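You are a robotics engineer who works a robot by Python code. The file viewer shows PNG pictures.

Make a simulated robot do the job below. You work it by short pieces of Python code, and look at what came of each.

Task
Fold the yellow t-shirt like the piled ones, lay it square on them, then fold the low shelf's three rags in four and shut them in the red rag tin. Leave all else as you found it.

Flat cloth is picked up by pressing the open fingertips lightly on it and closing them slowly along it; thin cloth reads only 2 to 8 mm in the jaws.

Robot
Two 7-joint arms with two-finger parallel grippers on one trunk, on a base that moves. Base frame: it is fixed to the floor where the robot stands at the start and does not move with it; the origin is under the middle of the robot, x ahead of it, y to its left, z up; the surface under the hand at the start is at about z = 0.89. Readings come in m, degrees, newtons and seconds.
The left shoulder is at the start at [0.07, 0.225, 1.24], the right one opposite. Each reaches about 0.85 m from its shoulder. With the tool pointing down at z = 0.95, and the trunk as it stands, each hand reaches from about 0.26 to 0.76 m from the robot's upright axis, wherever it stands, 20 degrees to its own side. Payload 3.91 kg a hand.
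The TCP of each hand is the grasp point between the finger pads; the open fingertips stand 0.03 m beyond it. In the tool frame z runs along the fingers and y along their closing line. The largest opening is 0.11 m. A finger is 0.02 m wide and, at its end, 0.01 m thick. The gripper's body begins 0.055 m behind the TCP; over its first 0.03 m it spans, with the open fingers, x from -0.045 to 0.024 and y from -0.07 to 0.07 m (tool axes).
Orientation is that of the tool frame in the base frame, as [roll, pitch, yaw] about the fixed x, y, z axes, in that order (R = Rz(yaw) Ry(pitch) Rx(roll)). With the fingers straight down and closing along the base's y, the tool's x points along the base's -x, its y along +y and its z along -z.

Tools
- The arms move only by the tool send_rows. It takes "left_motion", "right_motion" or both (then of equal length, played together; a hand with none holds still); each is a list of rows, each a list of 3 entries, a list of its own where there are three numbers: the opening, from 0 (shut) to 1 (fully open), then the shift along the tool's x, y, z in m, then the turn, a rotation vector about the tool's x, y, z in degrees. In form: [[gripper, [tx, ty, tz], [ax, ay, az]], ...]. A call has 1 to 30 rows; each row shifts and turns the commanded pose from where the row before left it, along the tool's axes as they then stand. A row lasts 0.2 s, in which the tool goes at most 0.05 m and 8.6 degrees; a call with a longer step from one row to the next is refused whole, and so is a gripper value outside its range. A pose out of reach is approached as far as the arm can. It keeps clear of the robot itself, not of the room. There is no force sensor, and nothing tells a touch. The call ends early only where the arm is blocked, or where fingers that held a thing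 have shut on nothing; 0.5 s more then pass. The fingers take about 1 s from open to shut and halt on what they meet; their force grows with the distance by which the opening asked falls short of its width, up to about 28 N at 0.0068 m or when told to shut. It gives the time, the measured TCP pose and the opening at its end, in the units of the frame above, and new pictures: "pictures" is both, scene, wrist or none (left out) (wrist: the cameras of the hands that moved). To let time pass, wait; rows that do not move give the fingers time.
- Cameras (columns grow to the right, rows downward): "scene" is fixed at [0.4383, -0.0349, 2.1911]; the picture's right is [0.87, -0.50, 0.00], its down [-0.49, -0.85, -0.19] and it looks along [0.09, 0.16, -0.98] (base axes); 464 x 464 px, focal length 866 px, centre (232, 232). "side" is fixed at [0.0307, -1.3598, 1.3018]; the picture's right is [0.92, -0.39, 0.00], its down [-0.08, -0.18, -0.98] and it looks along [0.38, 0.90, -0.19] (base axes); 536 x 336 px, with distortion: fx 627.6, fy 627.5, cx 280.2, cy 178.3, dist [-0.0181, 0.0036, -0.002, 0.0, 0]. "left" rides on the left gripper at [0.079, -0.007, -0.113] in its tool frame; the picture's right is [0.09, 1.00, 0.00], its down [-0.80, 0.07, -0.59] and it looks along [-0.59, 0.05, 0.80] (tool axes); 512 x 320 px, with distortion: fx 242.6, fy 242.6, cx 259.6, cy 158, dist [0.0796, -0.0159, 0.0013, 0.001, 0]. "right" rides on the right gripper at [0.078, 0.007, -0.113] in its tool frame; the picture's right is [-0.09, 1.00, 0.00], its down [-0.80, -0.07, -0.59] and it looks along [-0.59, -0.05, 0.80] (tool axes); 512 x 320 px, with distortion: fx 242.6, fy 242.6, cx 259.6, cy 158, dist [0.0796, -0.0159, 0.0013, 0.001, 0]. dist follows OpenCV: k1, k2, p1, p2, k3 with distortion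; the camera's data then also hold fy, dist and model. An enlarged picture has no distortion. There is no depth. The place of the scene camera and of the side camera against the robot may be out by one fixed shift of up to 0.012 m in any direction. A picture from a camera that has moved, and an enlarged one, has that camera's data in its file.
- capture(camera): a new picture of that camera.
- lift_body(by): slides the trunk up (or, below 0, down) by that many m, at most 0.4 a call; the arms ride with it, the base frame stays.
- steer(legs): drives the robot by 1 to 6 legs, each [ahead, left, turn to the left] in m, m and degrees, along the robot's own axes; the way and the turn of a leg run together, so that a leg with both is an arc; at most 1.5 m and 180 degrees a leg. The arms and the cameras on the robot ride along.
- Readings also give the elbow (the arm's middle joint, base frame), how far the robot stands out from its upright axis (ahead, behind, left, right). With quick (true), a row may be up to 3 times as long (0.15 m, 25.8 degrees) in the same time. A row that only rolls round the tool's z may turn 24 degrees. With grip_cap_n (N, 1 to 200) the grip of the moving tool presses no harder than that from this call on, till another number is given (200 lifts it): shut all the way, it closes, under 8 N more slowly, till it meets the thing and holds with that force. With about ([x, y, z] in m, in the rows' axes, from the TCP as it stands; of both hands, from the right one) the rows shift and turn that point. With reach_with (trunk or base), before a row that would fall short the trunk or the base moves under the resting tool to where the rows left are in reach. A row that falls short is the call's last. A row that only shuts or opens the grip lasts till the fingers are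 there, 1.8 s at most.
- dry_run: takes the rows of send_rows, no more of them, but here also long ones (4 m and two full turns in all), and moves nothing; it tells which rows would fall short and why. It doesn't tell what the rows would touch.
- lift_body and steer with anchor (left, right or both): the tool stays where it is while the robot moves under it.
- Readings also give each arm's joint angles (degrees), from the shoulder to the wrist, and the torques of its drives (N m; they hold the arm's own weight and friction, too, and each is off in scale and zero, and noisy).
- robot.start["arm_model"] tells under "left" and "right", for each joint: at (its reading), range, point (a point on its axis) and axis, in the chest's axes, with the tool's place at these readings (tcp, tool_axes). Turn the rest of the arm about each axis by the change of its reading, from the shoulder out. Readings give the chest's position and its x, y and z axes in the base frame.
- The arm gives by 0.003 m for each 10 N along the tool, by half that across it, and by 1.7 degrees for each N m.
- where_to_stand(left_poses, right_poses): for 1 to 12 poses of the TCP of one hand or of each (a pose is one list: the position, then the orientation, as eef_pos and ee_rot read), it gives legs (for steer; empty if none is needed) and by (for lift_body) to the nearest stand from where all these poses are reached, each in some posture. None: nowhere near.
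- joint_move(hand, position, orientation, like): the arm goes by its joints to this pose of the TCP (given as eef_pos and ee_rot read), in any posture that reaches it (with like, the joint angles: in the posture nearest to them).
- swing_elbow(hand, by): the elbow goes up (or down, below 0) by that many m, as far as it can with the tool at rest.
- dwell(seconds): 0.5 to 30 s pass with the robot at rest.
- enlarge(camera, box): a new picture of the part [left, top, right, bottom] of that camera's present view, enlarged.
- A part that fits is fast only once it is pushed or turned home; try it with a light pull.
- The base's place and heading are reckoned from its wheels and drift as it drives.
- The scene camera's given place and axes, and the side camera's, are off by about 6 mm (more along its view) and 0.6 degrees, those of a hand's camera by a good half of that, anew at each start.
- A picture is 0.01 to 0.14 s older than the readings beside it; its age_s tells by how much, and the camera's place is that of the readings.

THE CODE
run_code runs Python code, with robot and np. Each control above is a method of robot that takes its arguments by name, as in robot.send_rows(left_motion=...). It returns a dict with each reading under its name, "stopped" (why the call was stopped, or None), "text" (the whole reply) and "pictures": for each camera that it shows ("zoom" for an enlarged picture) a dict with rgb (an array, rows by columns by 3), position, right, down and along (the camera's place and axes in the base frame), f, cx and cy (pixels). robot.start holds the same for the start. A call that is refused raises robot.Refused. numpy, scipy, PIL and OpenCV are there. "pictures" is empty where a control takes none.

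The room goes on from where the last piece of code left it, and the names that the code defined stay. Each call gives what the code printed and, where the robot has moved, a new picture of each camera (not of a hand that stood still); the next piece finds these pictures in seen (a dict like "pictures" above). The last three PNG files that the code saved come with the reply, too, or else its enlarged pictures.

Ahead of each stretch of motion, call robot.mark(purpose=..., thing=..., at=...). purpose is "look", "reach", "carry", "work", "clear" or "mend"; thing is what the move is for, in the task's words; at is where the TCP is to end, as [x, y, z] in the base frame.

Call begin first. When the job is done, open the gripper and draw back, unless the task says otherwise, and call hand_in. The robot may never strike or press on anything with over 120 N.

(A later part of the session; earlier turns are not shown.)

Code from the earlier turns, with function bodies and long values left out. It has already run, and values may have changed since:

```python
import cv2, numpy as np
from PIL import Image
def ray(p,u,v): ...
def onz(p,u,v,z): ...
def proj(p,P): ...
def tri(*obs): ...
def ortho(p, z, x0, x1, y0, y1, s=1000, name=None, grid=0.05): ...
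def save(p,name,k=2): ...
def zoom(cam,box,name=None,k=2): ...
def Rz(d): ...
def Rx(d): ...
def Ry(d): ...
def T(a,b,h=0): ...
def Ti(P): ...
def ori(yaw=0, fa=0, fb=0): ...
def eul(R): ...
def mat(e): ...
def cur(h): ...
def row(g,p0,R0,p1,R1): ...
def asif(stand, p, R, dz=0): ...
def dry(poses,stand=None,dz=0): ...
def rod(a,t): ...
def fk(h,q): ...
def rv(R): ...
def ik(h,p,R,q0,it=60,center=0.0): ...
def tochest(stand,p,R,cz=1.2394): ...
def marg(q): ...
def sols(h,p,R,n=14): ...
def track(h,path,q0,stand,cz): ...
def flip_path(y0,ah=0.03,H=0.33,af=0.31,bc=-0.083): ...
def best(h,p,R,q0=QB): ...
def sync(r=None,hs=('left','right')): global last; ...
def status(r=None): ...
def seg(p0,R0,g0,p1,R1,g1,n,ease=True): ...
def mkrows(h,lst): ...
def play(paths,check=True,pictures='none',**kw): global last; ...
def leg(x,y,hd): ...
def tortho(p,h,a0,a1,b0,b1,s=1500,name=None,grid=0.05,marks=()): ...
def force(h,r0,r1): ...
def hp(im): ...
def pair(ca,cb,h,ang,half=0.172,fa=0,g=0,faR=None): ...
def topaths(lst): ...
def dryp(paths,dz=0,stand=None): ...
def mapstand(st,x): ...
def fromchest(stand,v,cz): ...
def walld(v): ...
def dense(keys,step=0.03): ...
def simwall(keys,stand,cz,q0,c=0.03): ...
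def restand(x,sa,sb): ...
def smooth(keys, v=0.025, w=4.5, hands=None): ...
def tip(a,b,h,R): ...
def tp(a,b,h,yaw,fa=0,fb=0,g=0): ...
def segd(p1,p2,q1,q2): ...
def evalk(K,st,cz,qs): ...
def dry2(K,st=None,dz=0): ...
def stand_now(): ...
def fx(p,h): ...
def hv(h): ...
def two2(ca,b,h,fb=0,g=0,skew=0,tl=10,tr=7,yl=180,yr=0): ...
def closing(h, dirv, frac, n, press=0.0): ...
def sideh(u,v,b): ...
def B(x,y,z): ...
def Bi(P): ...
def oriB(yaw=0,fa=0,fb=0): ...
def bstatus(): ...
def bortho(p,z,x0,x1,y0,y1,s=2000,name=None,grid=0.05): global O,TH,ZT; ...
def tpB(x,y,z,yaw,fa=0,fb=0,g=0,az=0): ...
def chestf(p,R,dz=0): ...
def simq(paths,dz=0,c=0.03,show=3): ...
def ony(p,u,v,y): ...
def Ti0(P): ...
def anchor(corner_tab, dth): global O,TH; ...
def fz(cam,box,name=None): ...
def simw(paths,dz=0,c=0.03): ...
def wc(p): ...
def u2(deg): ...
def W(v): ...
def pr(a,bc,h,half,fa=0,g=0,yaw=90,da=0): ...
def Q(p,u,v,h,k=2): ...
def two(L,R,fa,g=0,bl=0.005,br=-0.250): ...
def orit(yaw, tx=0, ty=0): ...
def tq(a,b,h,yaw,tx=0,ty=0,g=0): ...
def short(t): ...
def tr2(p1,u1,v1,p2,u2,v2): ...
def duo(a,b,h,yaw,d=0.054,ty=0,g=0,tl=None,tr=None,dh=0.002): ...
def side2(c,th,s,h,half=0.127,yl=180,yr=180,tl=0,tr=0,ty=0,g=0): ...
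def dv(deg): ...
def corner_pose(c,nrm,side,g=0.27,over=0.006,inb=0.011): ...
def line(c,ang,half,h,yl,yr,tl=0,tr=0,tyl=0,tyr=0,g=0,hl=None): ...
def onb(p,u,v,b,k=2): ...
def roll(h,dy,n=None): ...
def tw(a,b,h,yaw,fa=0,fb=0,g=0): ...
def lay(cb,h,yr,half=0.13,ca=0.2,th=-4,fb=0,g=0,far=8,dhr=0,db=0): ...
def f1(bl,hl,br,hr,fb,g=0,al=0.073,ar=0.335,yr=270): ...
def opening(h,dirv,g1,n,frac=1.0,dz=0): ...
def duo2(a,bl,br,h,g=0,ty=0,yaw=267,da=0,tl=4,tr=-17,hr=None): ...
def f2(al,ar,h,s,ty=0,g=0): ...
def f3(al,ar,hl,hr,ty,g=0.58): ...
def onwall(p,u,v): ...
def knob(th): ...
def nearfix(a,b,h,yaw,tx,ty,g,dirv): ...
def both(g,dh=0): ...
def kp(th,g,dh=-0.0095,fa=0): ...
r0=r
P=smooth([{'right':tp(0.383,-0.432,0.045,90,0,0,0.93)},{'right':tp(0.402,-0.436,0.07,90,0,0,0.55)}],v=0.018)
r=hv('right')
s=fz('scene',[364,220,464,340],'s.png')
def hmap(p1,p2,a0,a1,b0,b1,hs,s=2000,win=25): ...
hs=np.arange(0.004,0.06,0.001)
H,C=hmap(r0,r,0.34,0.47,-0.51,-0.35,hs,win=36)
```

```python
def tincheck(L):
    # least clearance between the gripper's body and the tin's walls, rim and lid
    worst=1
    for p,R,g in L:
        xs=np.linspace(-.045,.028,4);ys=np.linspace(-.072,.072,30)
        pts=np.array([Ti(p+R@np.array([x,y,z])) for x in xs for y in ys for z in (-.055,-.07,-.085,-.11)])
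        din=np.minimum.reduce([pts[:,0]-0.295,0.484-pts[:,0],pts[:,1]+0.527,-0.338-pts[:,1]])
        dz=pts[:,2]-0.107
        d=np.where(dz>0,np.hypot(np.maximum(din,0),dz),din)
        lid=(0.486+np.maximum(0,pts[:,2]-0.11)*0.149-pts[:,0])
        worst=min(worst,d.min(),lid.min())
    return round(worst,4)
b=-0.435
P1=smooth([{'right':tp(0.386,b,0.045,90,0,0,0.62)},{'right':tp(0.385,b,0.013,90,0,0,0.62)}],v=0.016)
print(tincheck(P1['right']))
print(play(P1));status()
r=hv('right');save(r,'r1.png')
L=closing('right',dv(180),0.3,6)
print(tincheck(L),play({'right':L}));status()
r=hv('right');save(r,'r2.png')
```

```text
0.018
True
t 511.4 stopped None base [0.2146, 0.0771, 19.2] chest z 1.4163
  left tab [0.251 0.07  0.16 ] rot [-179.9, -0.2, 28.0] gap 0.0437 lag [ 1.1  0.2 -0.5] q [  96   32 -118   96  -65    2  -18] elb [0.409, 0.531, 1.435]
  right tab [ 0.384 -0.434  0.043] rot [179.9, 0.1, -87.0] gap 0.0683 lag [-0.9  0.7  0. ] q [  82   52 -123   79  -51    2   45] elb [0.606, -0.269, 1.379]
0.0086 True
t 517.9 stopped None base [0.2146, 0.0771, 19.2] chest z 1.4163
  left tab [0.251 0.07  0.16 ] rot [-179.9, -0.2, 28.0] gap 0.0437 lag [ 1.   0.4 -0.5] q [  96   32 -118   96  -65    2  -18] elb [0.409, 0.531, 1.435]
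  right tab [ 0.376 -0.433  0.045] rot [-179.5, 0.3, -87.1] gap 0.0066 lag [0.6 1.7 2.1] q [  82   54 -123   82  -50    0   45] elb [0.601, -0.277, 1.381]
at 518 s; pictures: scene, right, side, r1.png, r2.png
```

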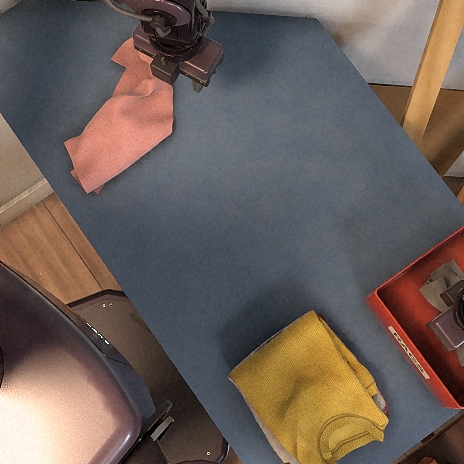

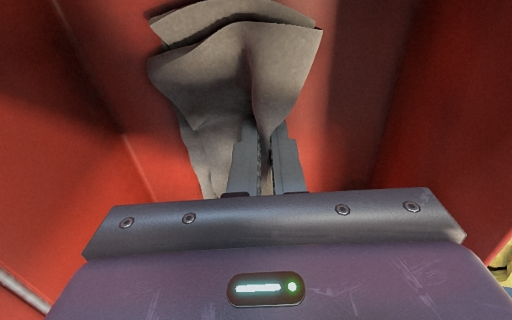

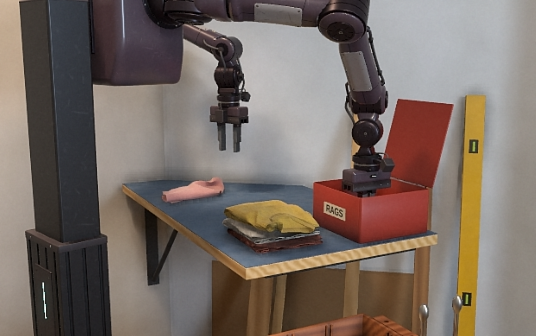

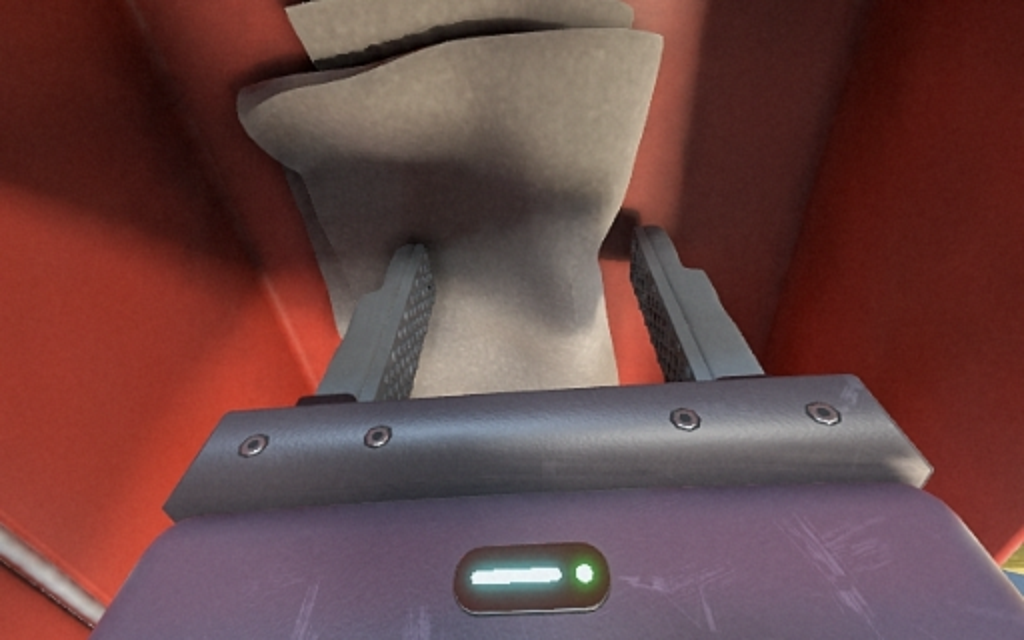

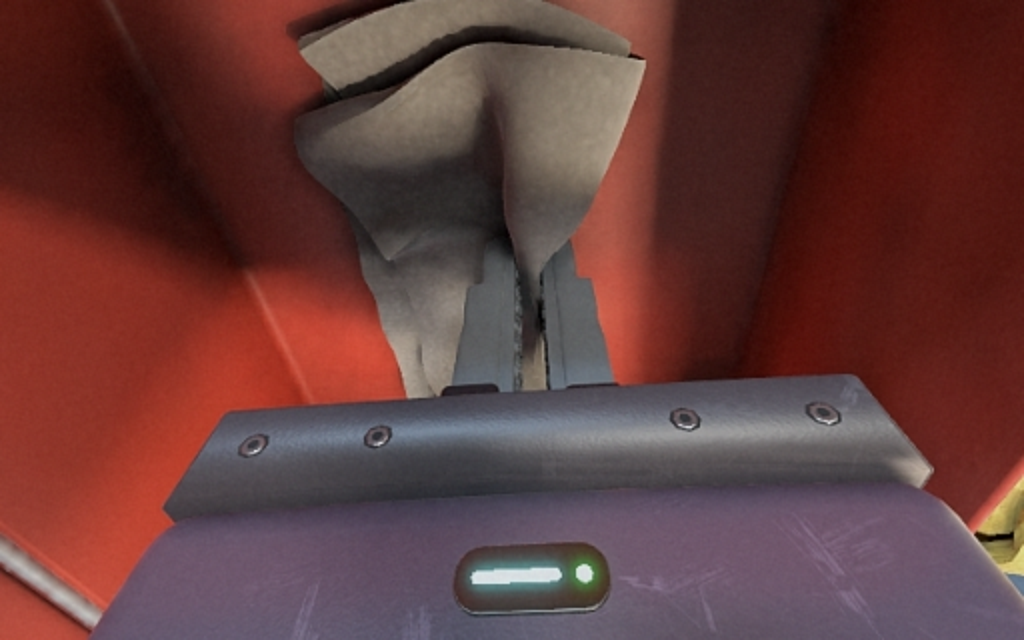

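```python
z=fz('side',[300,80,450,230],'z.png')
z2=fz('side',[370,80,520,230],'z2.png')
print(onb(z2,585,140,-0.529))
```

```text
[ 0.566 -0.529  0.282]
at 518 s; pictures: z.png, z2.png
```

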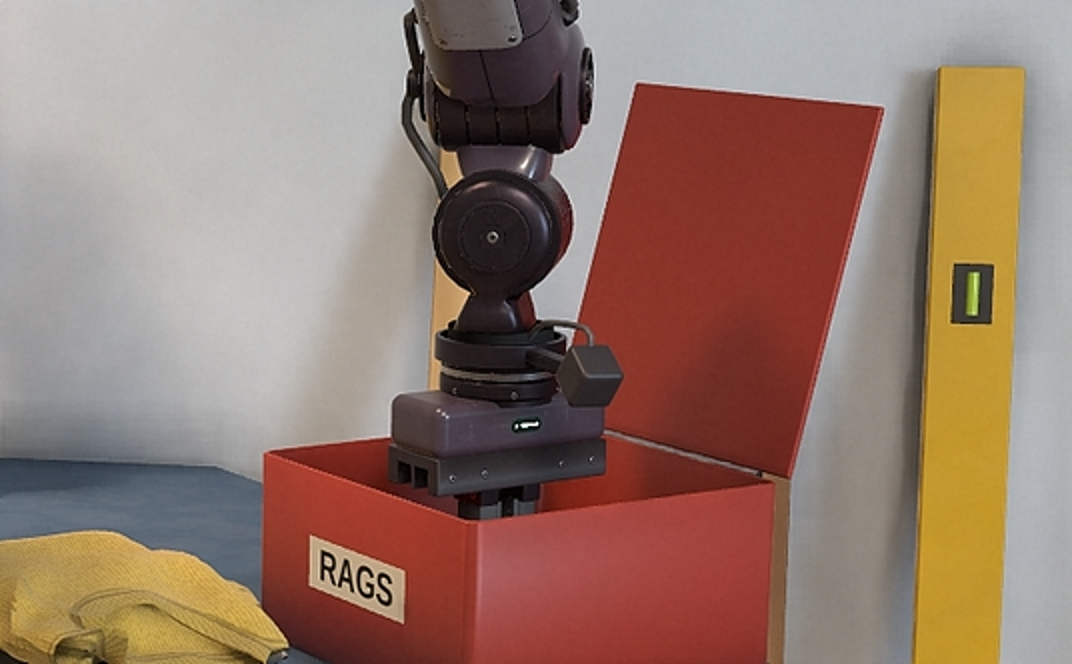

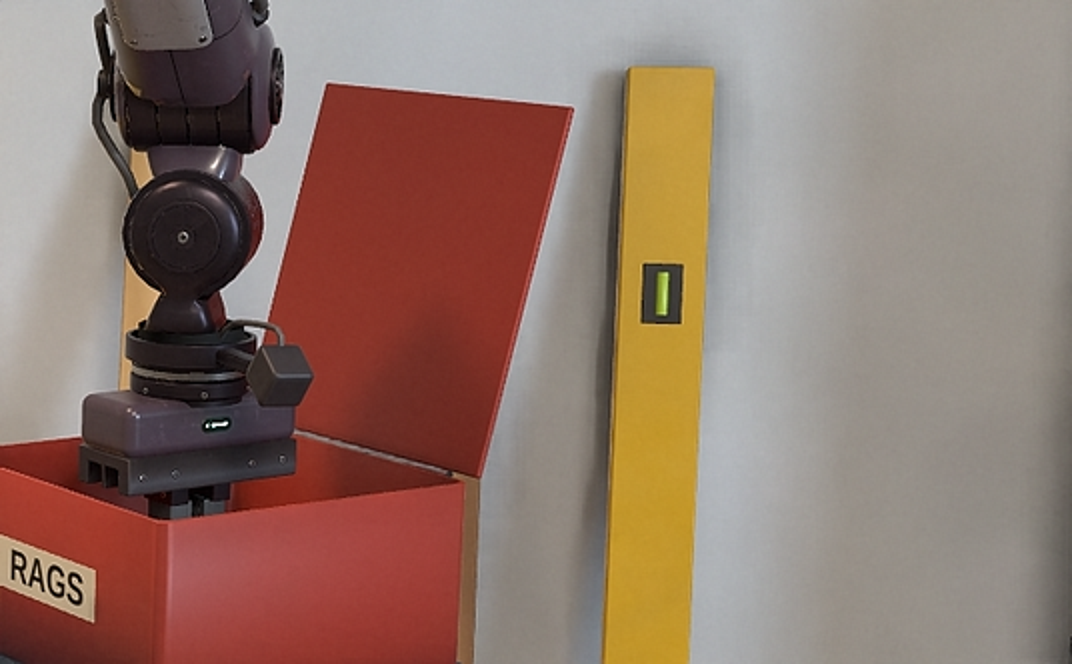

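```python
P1=smooth([{'right':tp(0.368,b,0.04,90,-5)},{'right':tp(0.338,b,0.056,90,-18)}],v=0.014,w=3.5)
print(tincheck(P1['right']))
print(play(P1));status()
r=hv('right');save(r,'r1.png')
s=fz('scene',[364,250,464,370],'s.png')
```

```text
0.0089
True
t 520.0 stopped None base [0.2146, 0.0771, 19.2] chest z 1.4163
  left tab [0.251 0.07  0.16 ] rot [-179.9, -0.2, 28.0] gap 0.0437 lag [ 1.   0.2 -0.4] q [  96   32 -118   96  -65    2  -17] elb [0.409, 0.531, 1.436]
  right tab [ 0.346 -0.434  0.085] rot [162.2, -0.2, -86.7] gap 0.0059 lag [-1.1  1.3 -0. ] q [  86   49 -122   75  -68   18   41] elb [0.616, -0.252, 1.39]
at 520 s; pictures: scene, right, side, r1.png, s.png
```

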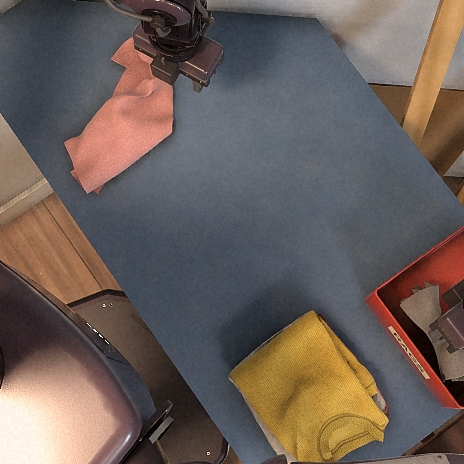

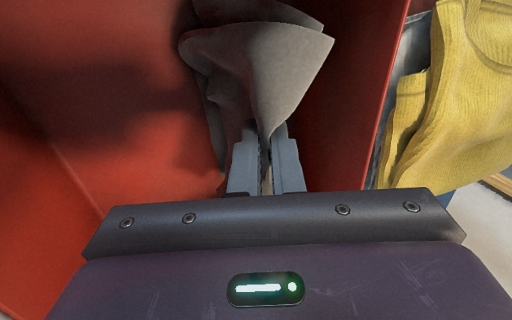

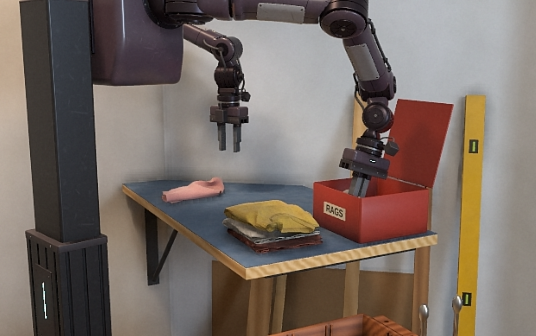

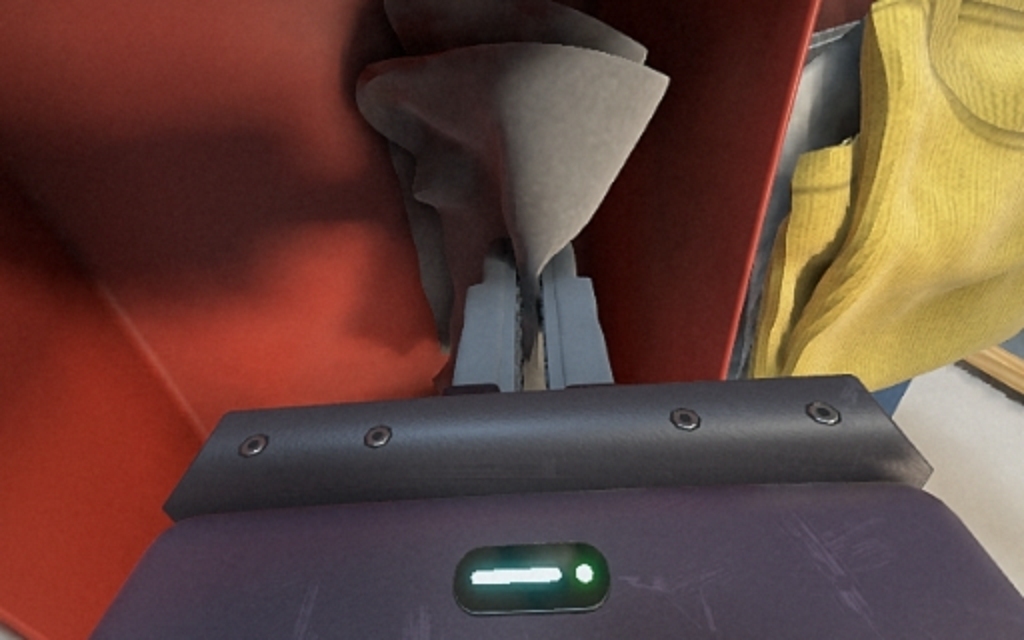

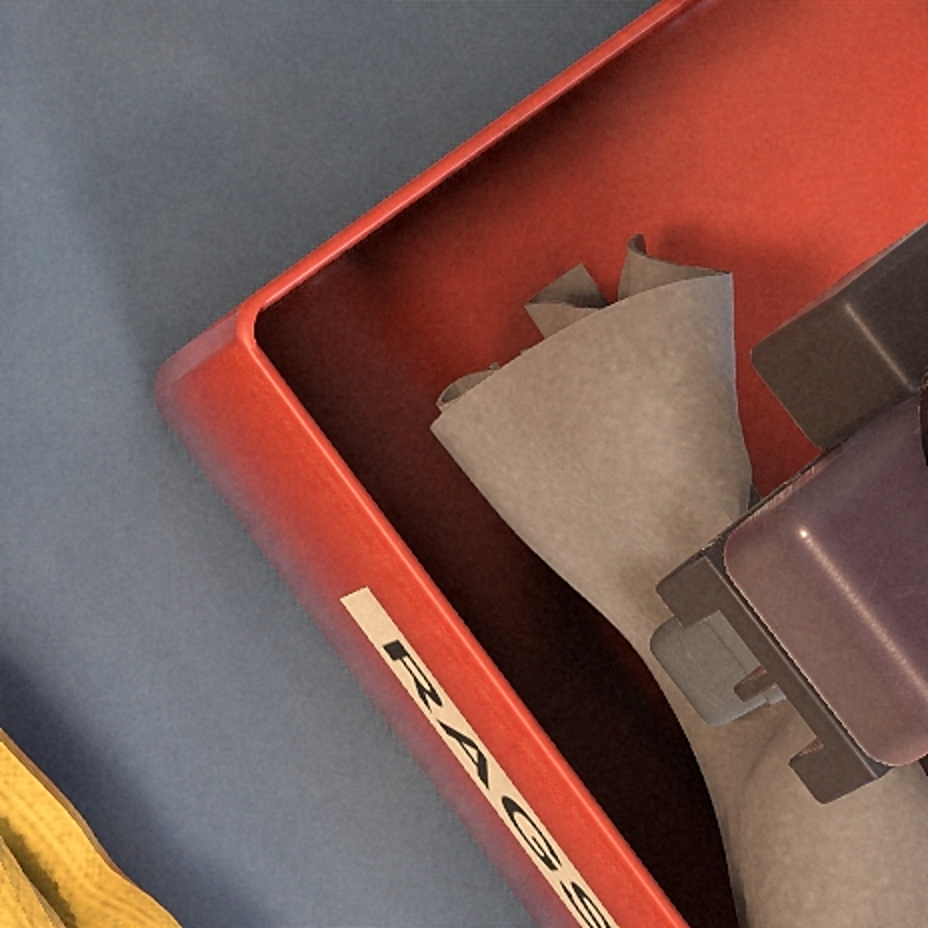

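```python
for uv in [(388,145),(410,215),(440,345),(385,20)]: print(uv,Q(r,*uv,0.004))
for uv in [(640,238),(582,265),(528,300)]: print(uv,Q(s,*uv,0.004),Q(s,*uv,0.02))
print(Q(s,432,425,0.06),Q(s,732,275,0.06))
z=fz('right',[140,0,360,200],'z.png')
im=np.clip((z['rgb']/255.)**0.55*255,0,255).astype(np.uint8);Image.fromarray(im).resize((1024,640),Image.BICUBIC).save('z.png')
```

```text
(388, 145) [ 0.372 -0.464  0.004]
(410, 215) [ 0.37  -0.437  0.004]
(440, 345) [ 0.37  -0.37   0.004]
(385, 20) [ 0.363 -0.501  0.004]
(640, 238) [ 0.383 -0.363  0.004] [ 0.378 -0.363  0.02 ]
(582, 265) [ 0.37  -0.361  0.004] [ 0.366 -0.361  0.02 ]
(528, 300) [ 0.357 -0.36   0.004] [ 0.354 -0.36   0.02 ]
[ 0.315 -0.367  0.06 ] [ 0.378 -0.377  0.06 ]
at 520 s; pictures: z.png
```

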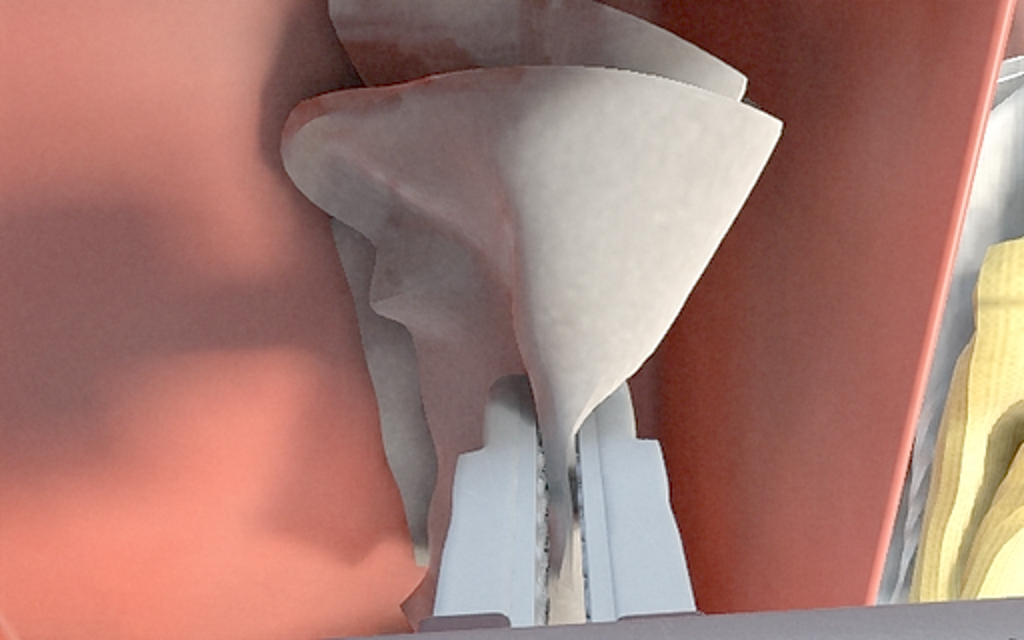

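```python
def farf(a,b,h,fa,g,yaw=90):
    # far finger's pad edge at (a,b,h)
    R=ori(yaw,fa,0);y=R[:,1]*np.sign(R[:,1]@dv(180))
    return (tip(a,b,h,R)+y*g*0.055,R,g)
P1=smooth([{'right':tp(0.334,b,0.03,90,-21)},{'right':tp(0.333,b,0.0095,90,-22)}],v=0.014,w=3.5)
print(tincheck(P1['right']))
L=[farf(0.336+0.080*x,b,0.0085-0.003*x,-22*(1-x)**1.0,0.06+0.72*x) for x in np.linspace(0.08,1,12)]
print(tincheck(L))
print(play(P1));status()
r=hv('right');save(r,'r1.png')
```

```text
0.0088
0.0041
True
t 521.8 stopped None base [0.2146, 0.0771, 19.2] chest z 1.4166
  left tab [0.25  0.071 0.16 ] rot [180.0, -0.2, 28.0] gap 0.0437 lag [-0.4  1.1 -0.5] q [  96   32 -118   95  -65    2  -18] elb [0.4101, 0.53, 1.435]
  right tab [ 0.345 -0.433  0.045] rot [158.0, -0.3, -86.9] gap 0.0074 lag [0.3 2.2 7.9] q [  79   41 -123   62  -68   24   37] elb [0.627, -0.216, 1.36]
at 522 s; pictures: scene, right, side, r1.png
```

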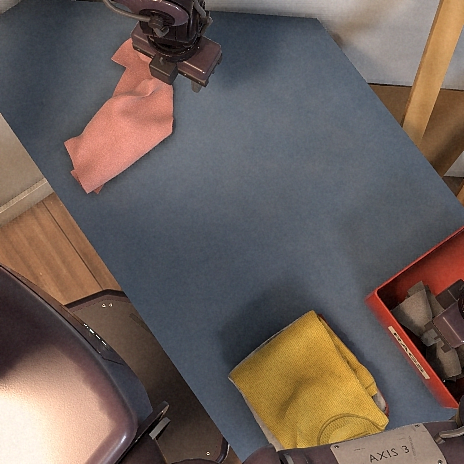

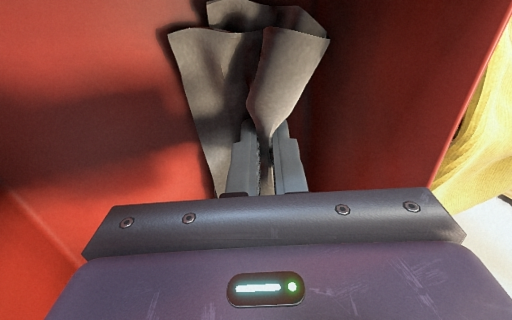

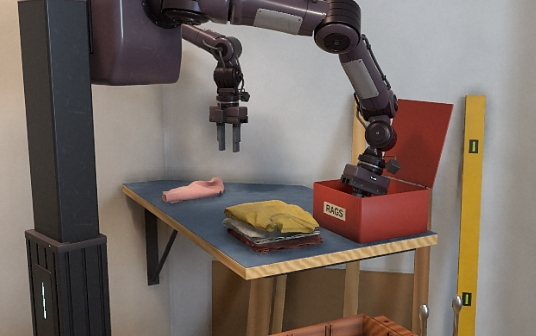

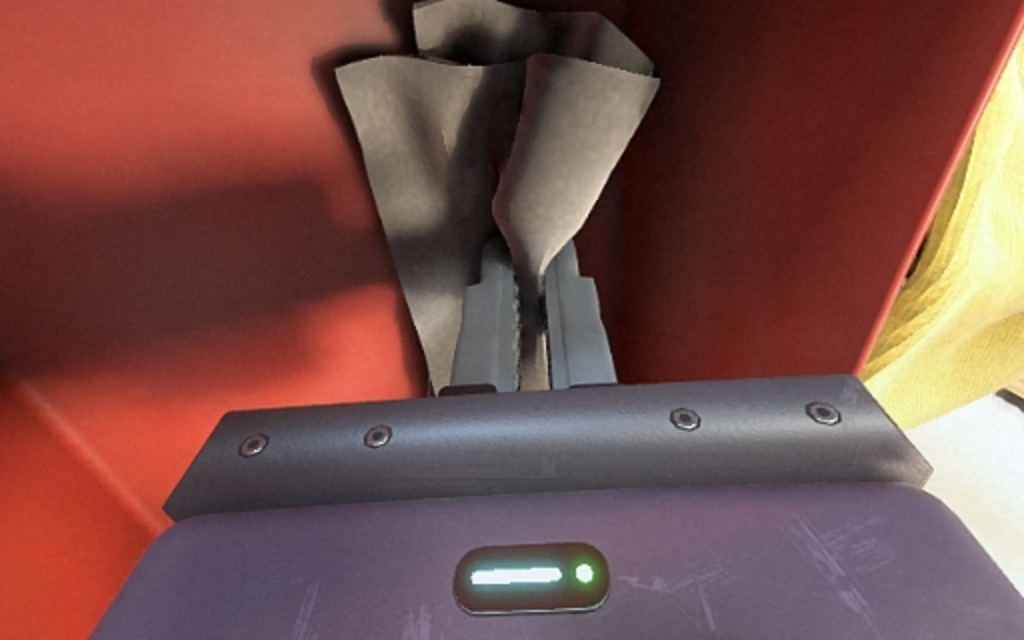

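```python
L=[]
for x in np.linspace(0.06,1,13):
    fa=-22*(1-x)**0.85
    L.append(farf(0.336+0.080*x,b,0.009-0.004*x+0.01*np.sin(np.radians(-fa)),fa,0.06+0.70*x))
print(tincheck(L))
print(play({'right':L}));status()
r=hv('right');save(r,'r1.png')
s=fz('scene',[364,250,464,370],'s.png')
```

```text
0.0072
True
t 524.8 stopped None base [0.2145, 0.0771, 19.2] chest z 1.4167
  left tab [0.249 0.07  0.16 ] rot [180.0, -0.2, 28.0] gap 0.0437 lag [-0.9  0.5  0.1] q [  96   32 -118   95  -65    2  -18] elb [0.4101, 0.53, 1.435]
  right tab [ 0.37  -0.433  0.04 ] rot [179.0, 0.1, -86.9] gap 0.0842 lag [-4.2  1.5  5. ] q [  81   53 -122   80  -51    2   45] elb [0.603, -0.272, 1.376]
at 525 s; pictures: scene, right, side, r1.png, s.png
```

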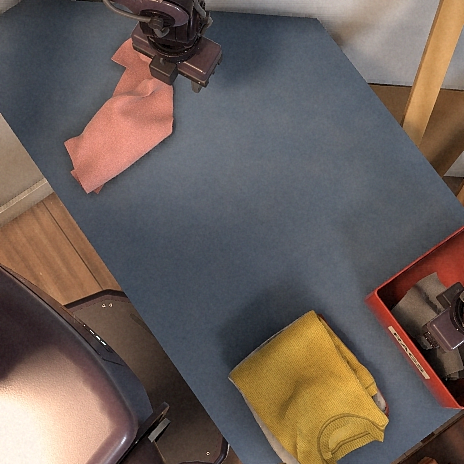

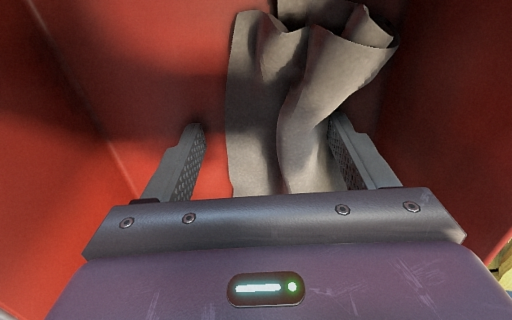

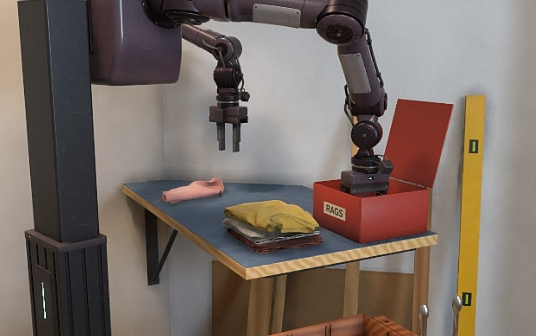

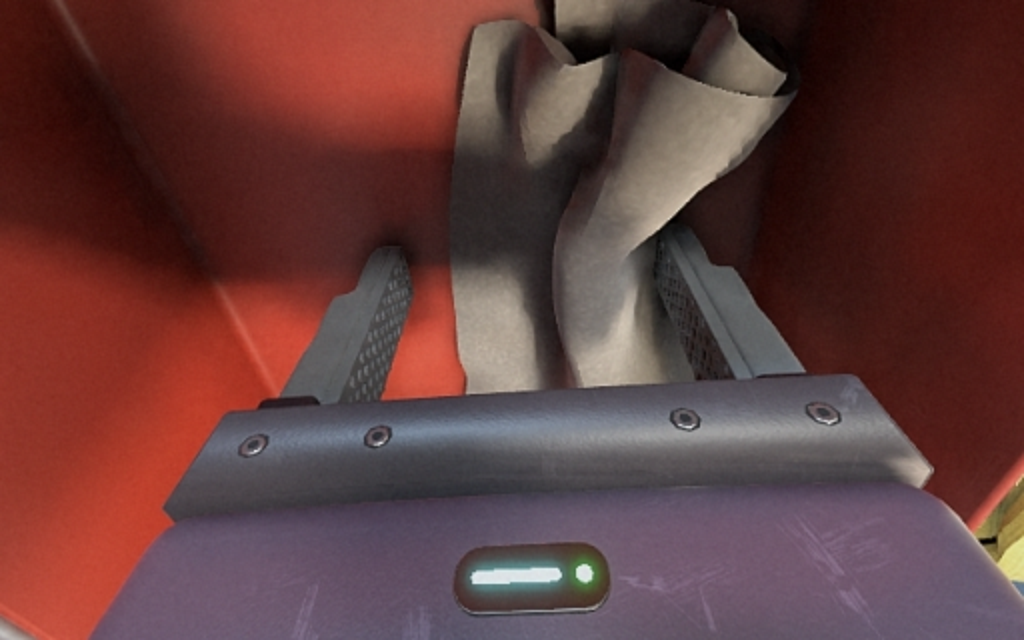

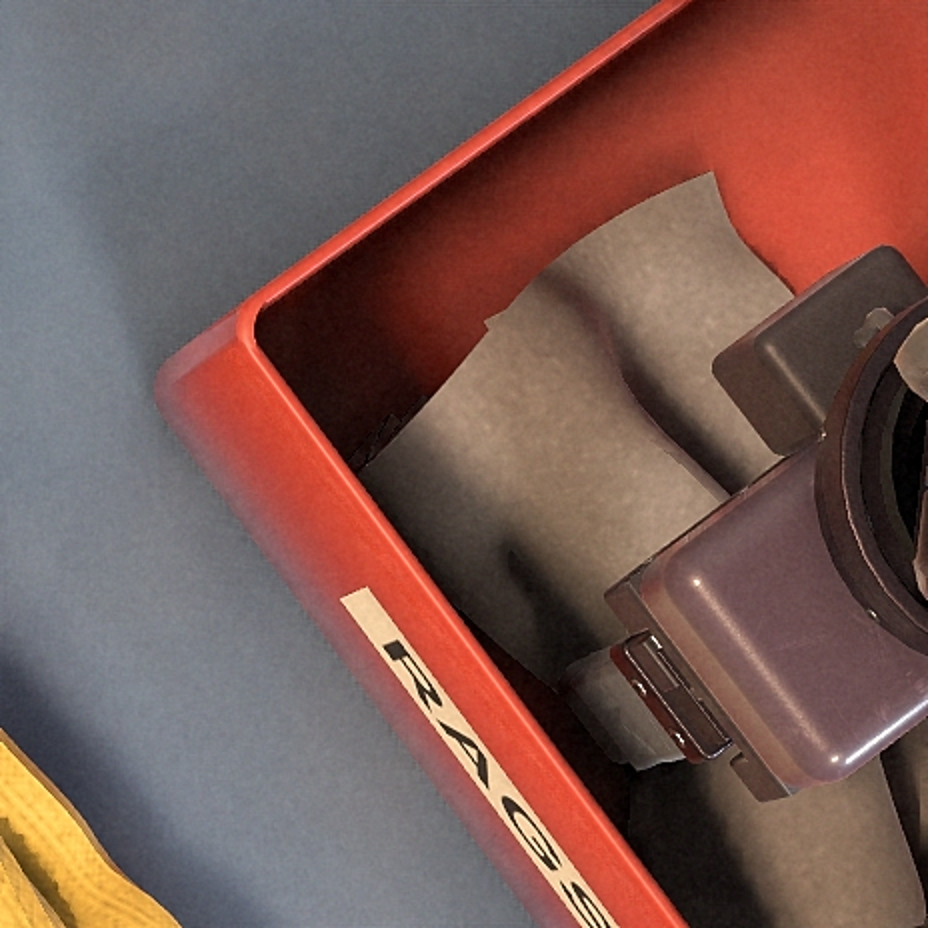

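```python
rA=r
P1=smooth([{'right':tp(0.373,b,0.03,90,-2,0,0.76)},{'right':farf(0.385,b,0.042,-12,0.52)}],v=0.014,w=3.5)
print(tincheck(P1['right']))
print(play(P1));status()
r=hv('right');save(r,'r1.png')
s=fz('scene',[364,250,464,370],'s.png')
```

```text
0.0076
True
t 526.6 stopped None base [0.2146, 0.0771, 19.2] chest z 1.4165
  left tab [0.251 0.07  0.16 ] rot [-179.9, -0.2, 28.0] gap 0.0437 lag [ 1.   0.3 -0.4] q [  96   32 -118   96  -65    2  -18] elb [0.409, 0.531, 1.436]
  right tab [ 0.363 -0.434  0.077] rot [168.0, 0.1, -86.9] gap 0.0573 lag [-0.7  1.  -0.2] q [  85   50 -121   76  -64   13   42] elb [0.612, -0.26, 1.389]
at 527 s; pictures: scene, right, side, r1.png, s.png
```

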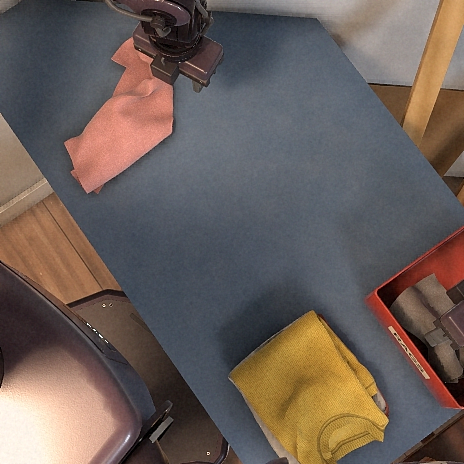

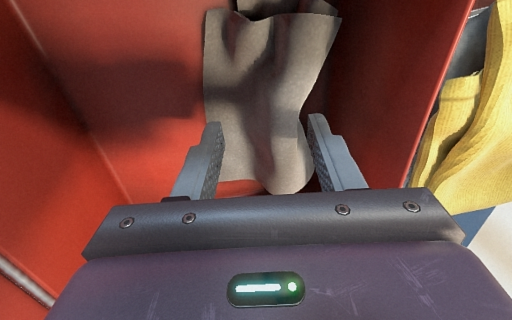

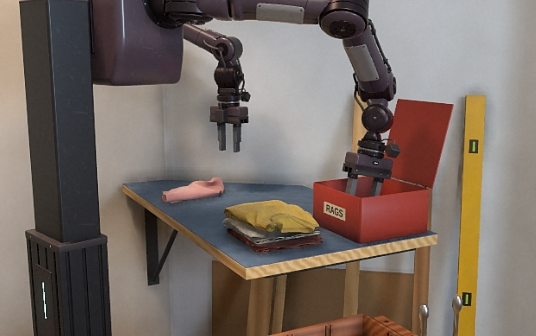

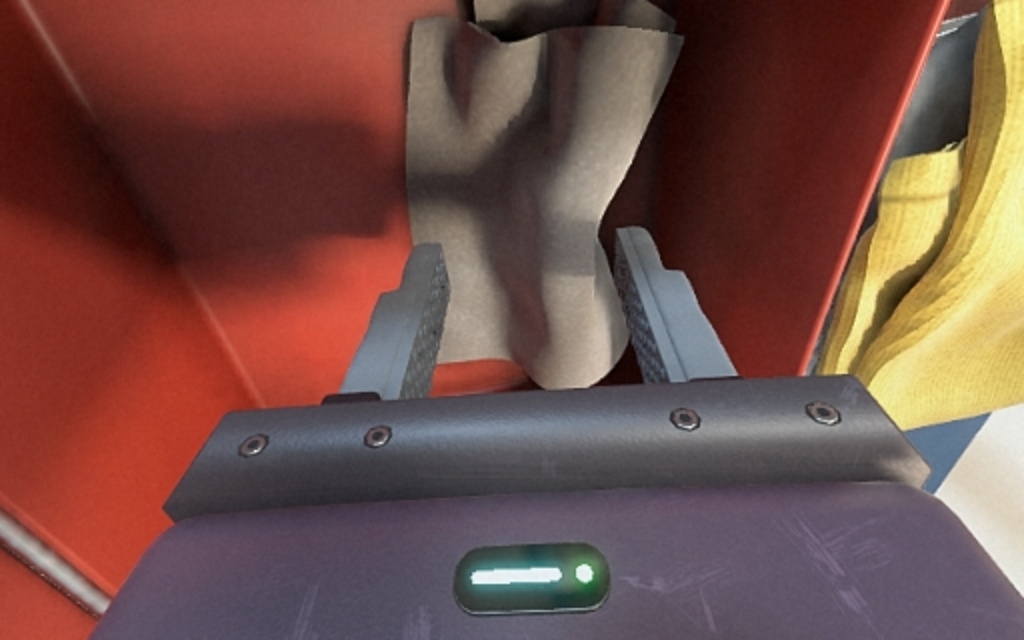

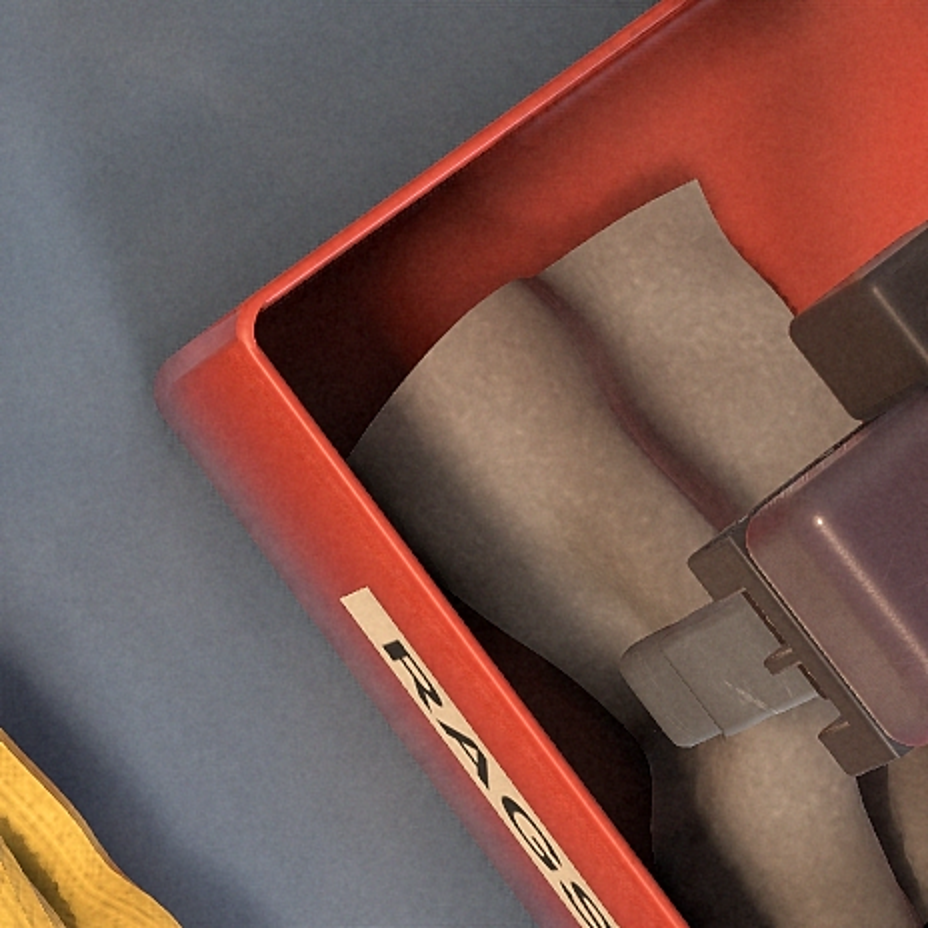

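```python
print(Q(r,478,15,0.01),Q(r,410,200,0.012),Q(r,505,300,0.012))
P1=smooth([{'right':tp(0.372,b,0.04,90,-14,0,0.1)},{'right':tp(0.362,b,0.022,90,-14,0,0)},{'right':tp(0.356,b,0.0095,90,-14,0,0)}],v=0.012,w=3.5)
print(tincheck(P1['right']))
print(play(P1));status()
r=hv('right');save(r,'r1.png')
```

```text
[ 0.359 -0.5    0.01 ] [ 0.392 -0.448  0.012] [ 0.363 -0.397  0.012]
0.0119
True
t 528.4 stopped None base [0.2147, 0.0771, 19.2] chest z 1.4169
  left tab [0.251 0.071 0.159] rot [180.0, -0.2, 28.0] gap 0.0437 lag [ 0.9  0.7 -0.6] q [  96   32 -118   96  -65    2  -18] elb [0.409, 0.531, 1.436]
  right tab [ 0.364 -0.433  0.042] rot [166.2, -0.1, -86.8] gap 0.0 lag [1.2 2.  2.9] q [  80   45 -123   68  -61   16   41] elb [0.621, -0.235, 1.369]
at 528 s; pictures: scene, right, side, r1.png
```

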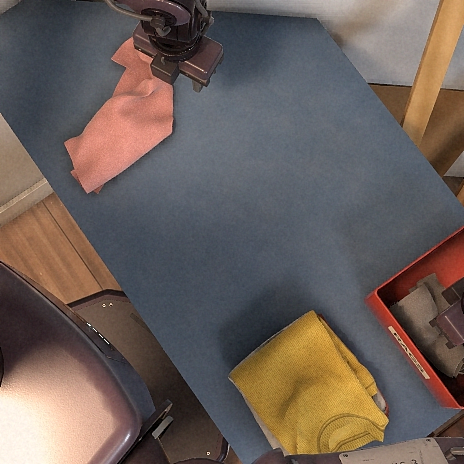

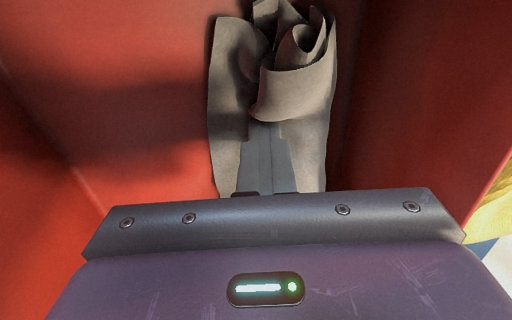

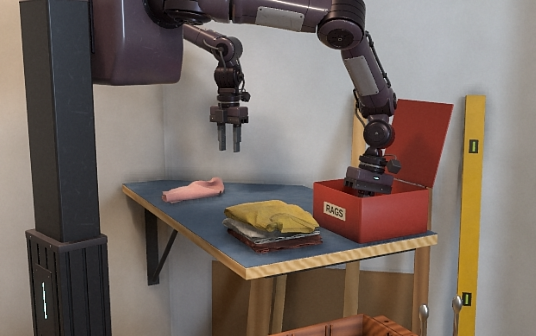

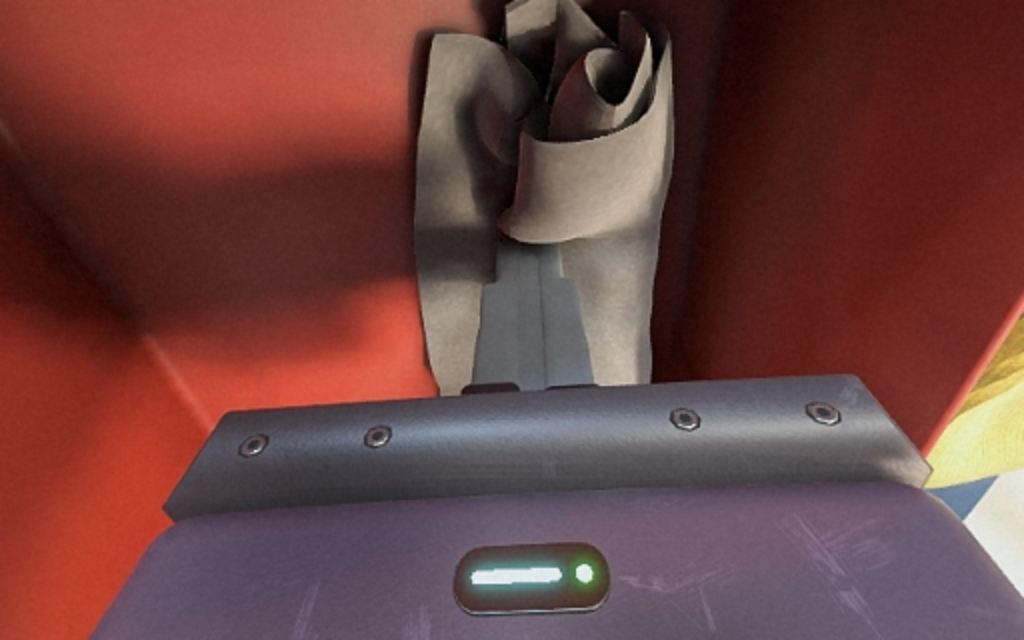

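```python
L=[tp(0.356+0.037*x,b,0.0095-0.0015*x,90,-14*(1-x),0,0) for x in (0.1,0.25,0.45,0.65,0.82,0.94,1)]
print(tincheck(L),play({'right':L}));status()
r=hv('right');save(r,'r0.png');rA=r
P1=smooth([{'right':tp(0.393,b,0.04,90,0,0,0)},{'right':tp(0.385,b,0.06,90,0,0,0.6)}],v=0.014,w=3.5)
print(tincheck(P1['right']))
print(play(P1));status()
r=hv('right');save(r,'r1.png')
s=fz('scene',[364,250,464,370],'s.png')
```

```text
0.013 True
t 530.2 stopped None base [0.2146, 0.0771, 19.2] chest z 1.4168
  left tab [0.251 0.07  0.16 ] rot [-179.9, -0.2, 28.0] gap 0.0437 lag [ 1.1  0.2 -0.3] q [  96   32 -118   96  -65    2  -18] elb [0.409, 0.531, 1.436]
  right tab [ 0.393 -0.434  0.038] rot [179.8, 0.0, -86.9] gap 0.0 lag [-0.4  1.3  0.2] q [  80   51 -121   76  -51    3   43] elb [0.609, -0.262, 1.373]
0.019
True
t 532.1 stopped None base [0.2146, 0.0771, 19.2] chest z 1.4168
  left tab [0.251 0.07  0.16 ] rot [-179.9, -0.2, 28.0] gap 0.0437 lag [ 1.1  0.2 -0.4] q [  96   32 -118   96  -65    2  -18] elb [0.409, 0.531, 1.436]
  right tab [ 0.385 -0.434  0.09 ] rot [-179.9, -0.1, -86.9] gap 0.0663 lag [-0.5  1.1  0.3] q [  87   57 -119   85  -58    1   44] elb [0.596, -0.288, 1.398]
at 532 s; pictures: scene, right, side, r0.png, r1.png, s.png
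```

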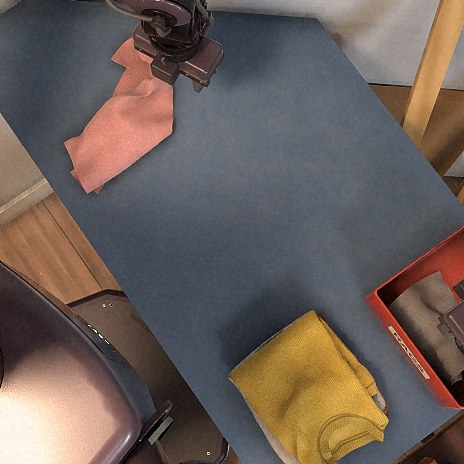

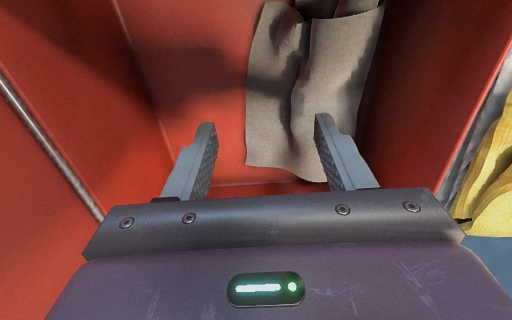

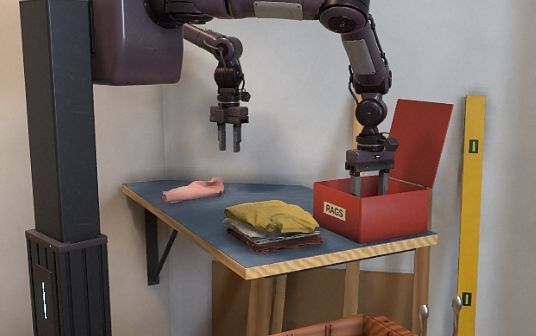

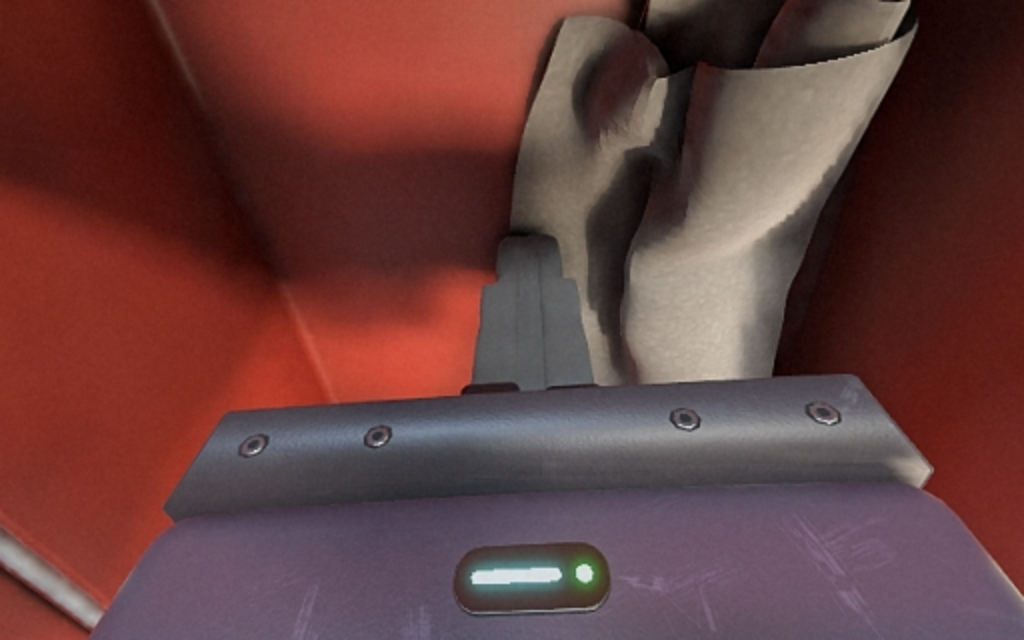

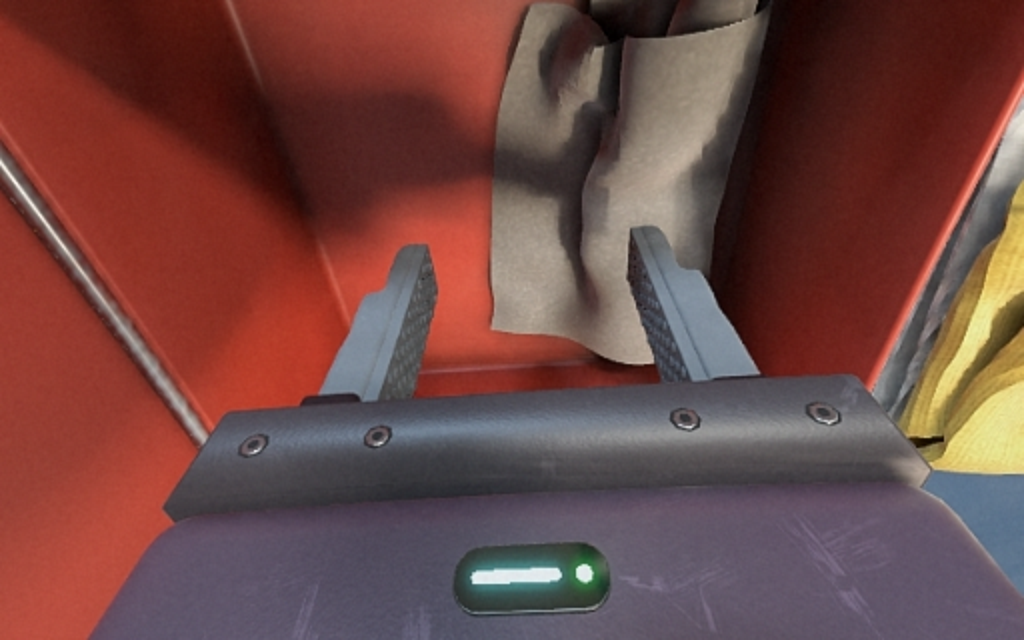

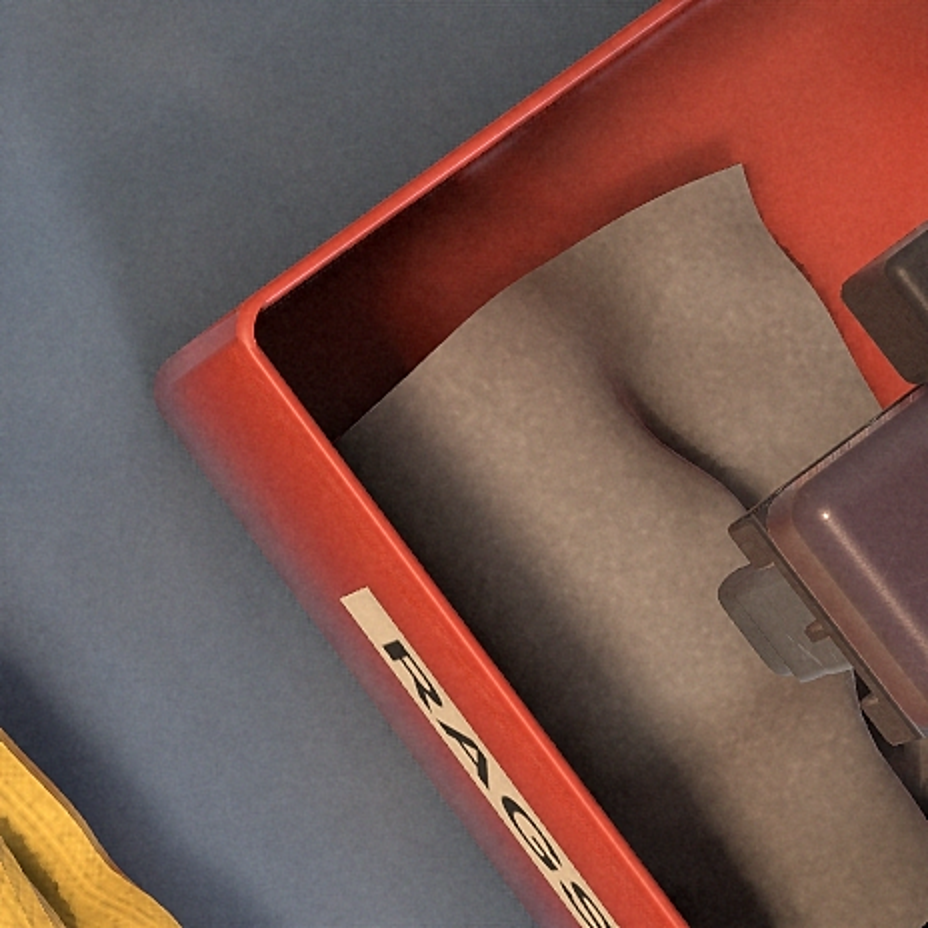

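```python
P1=smooth([{'right':tp(0.392,b,0.04,90,0,0,0.05)},{'right':tp(0.388,b,0.018,90,-2,0,0)},{'right':tp(0.374,b,0.0135,90,-4,0,0)},{'right':tp(0.364,b,0.011,90,-5,0,0)},{'right':tp(0.363,b,0.004,90,-5,0,0)}],v=0.011,w=3.5)
print(tincheck(P1['right']))
print(play(P1));status()
r=hv('right');save(r,'r1.png')
```

```text
0.0037
True
t 534.0 stopped None base [0.2146, 0.0771, 19.2] chest z 1.4165
  left tab [0.251 0.07  0.16 ] rot [-179.9, -0.2, 28.0] gap 0.0437 lag [ 0.9  0.3 -0.2] q [  96   32 -118   96  -65    2  -18] elb [0.409, 0.531, 1.436]
  right tab [ 0.365 -0.434  0.037] rot [175.3, 0.0, -86.9] gap 0.0 lag [-0.5  1.   3.1] q [  80   52 -121   78  -54    5   44] elb [0.606, -0.266, 1.373]
at 534 s; pictures: scene, right, side, r1.png
```

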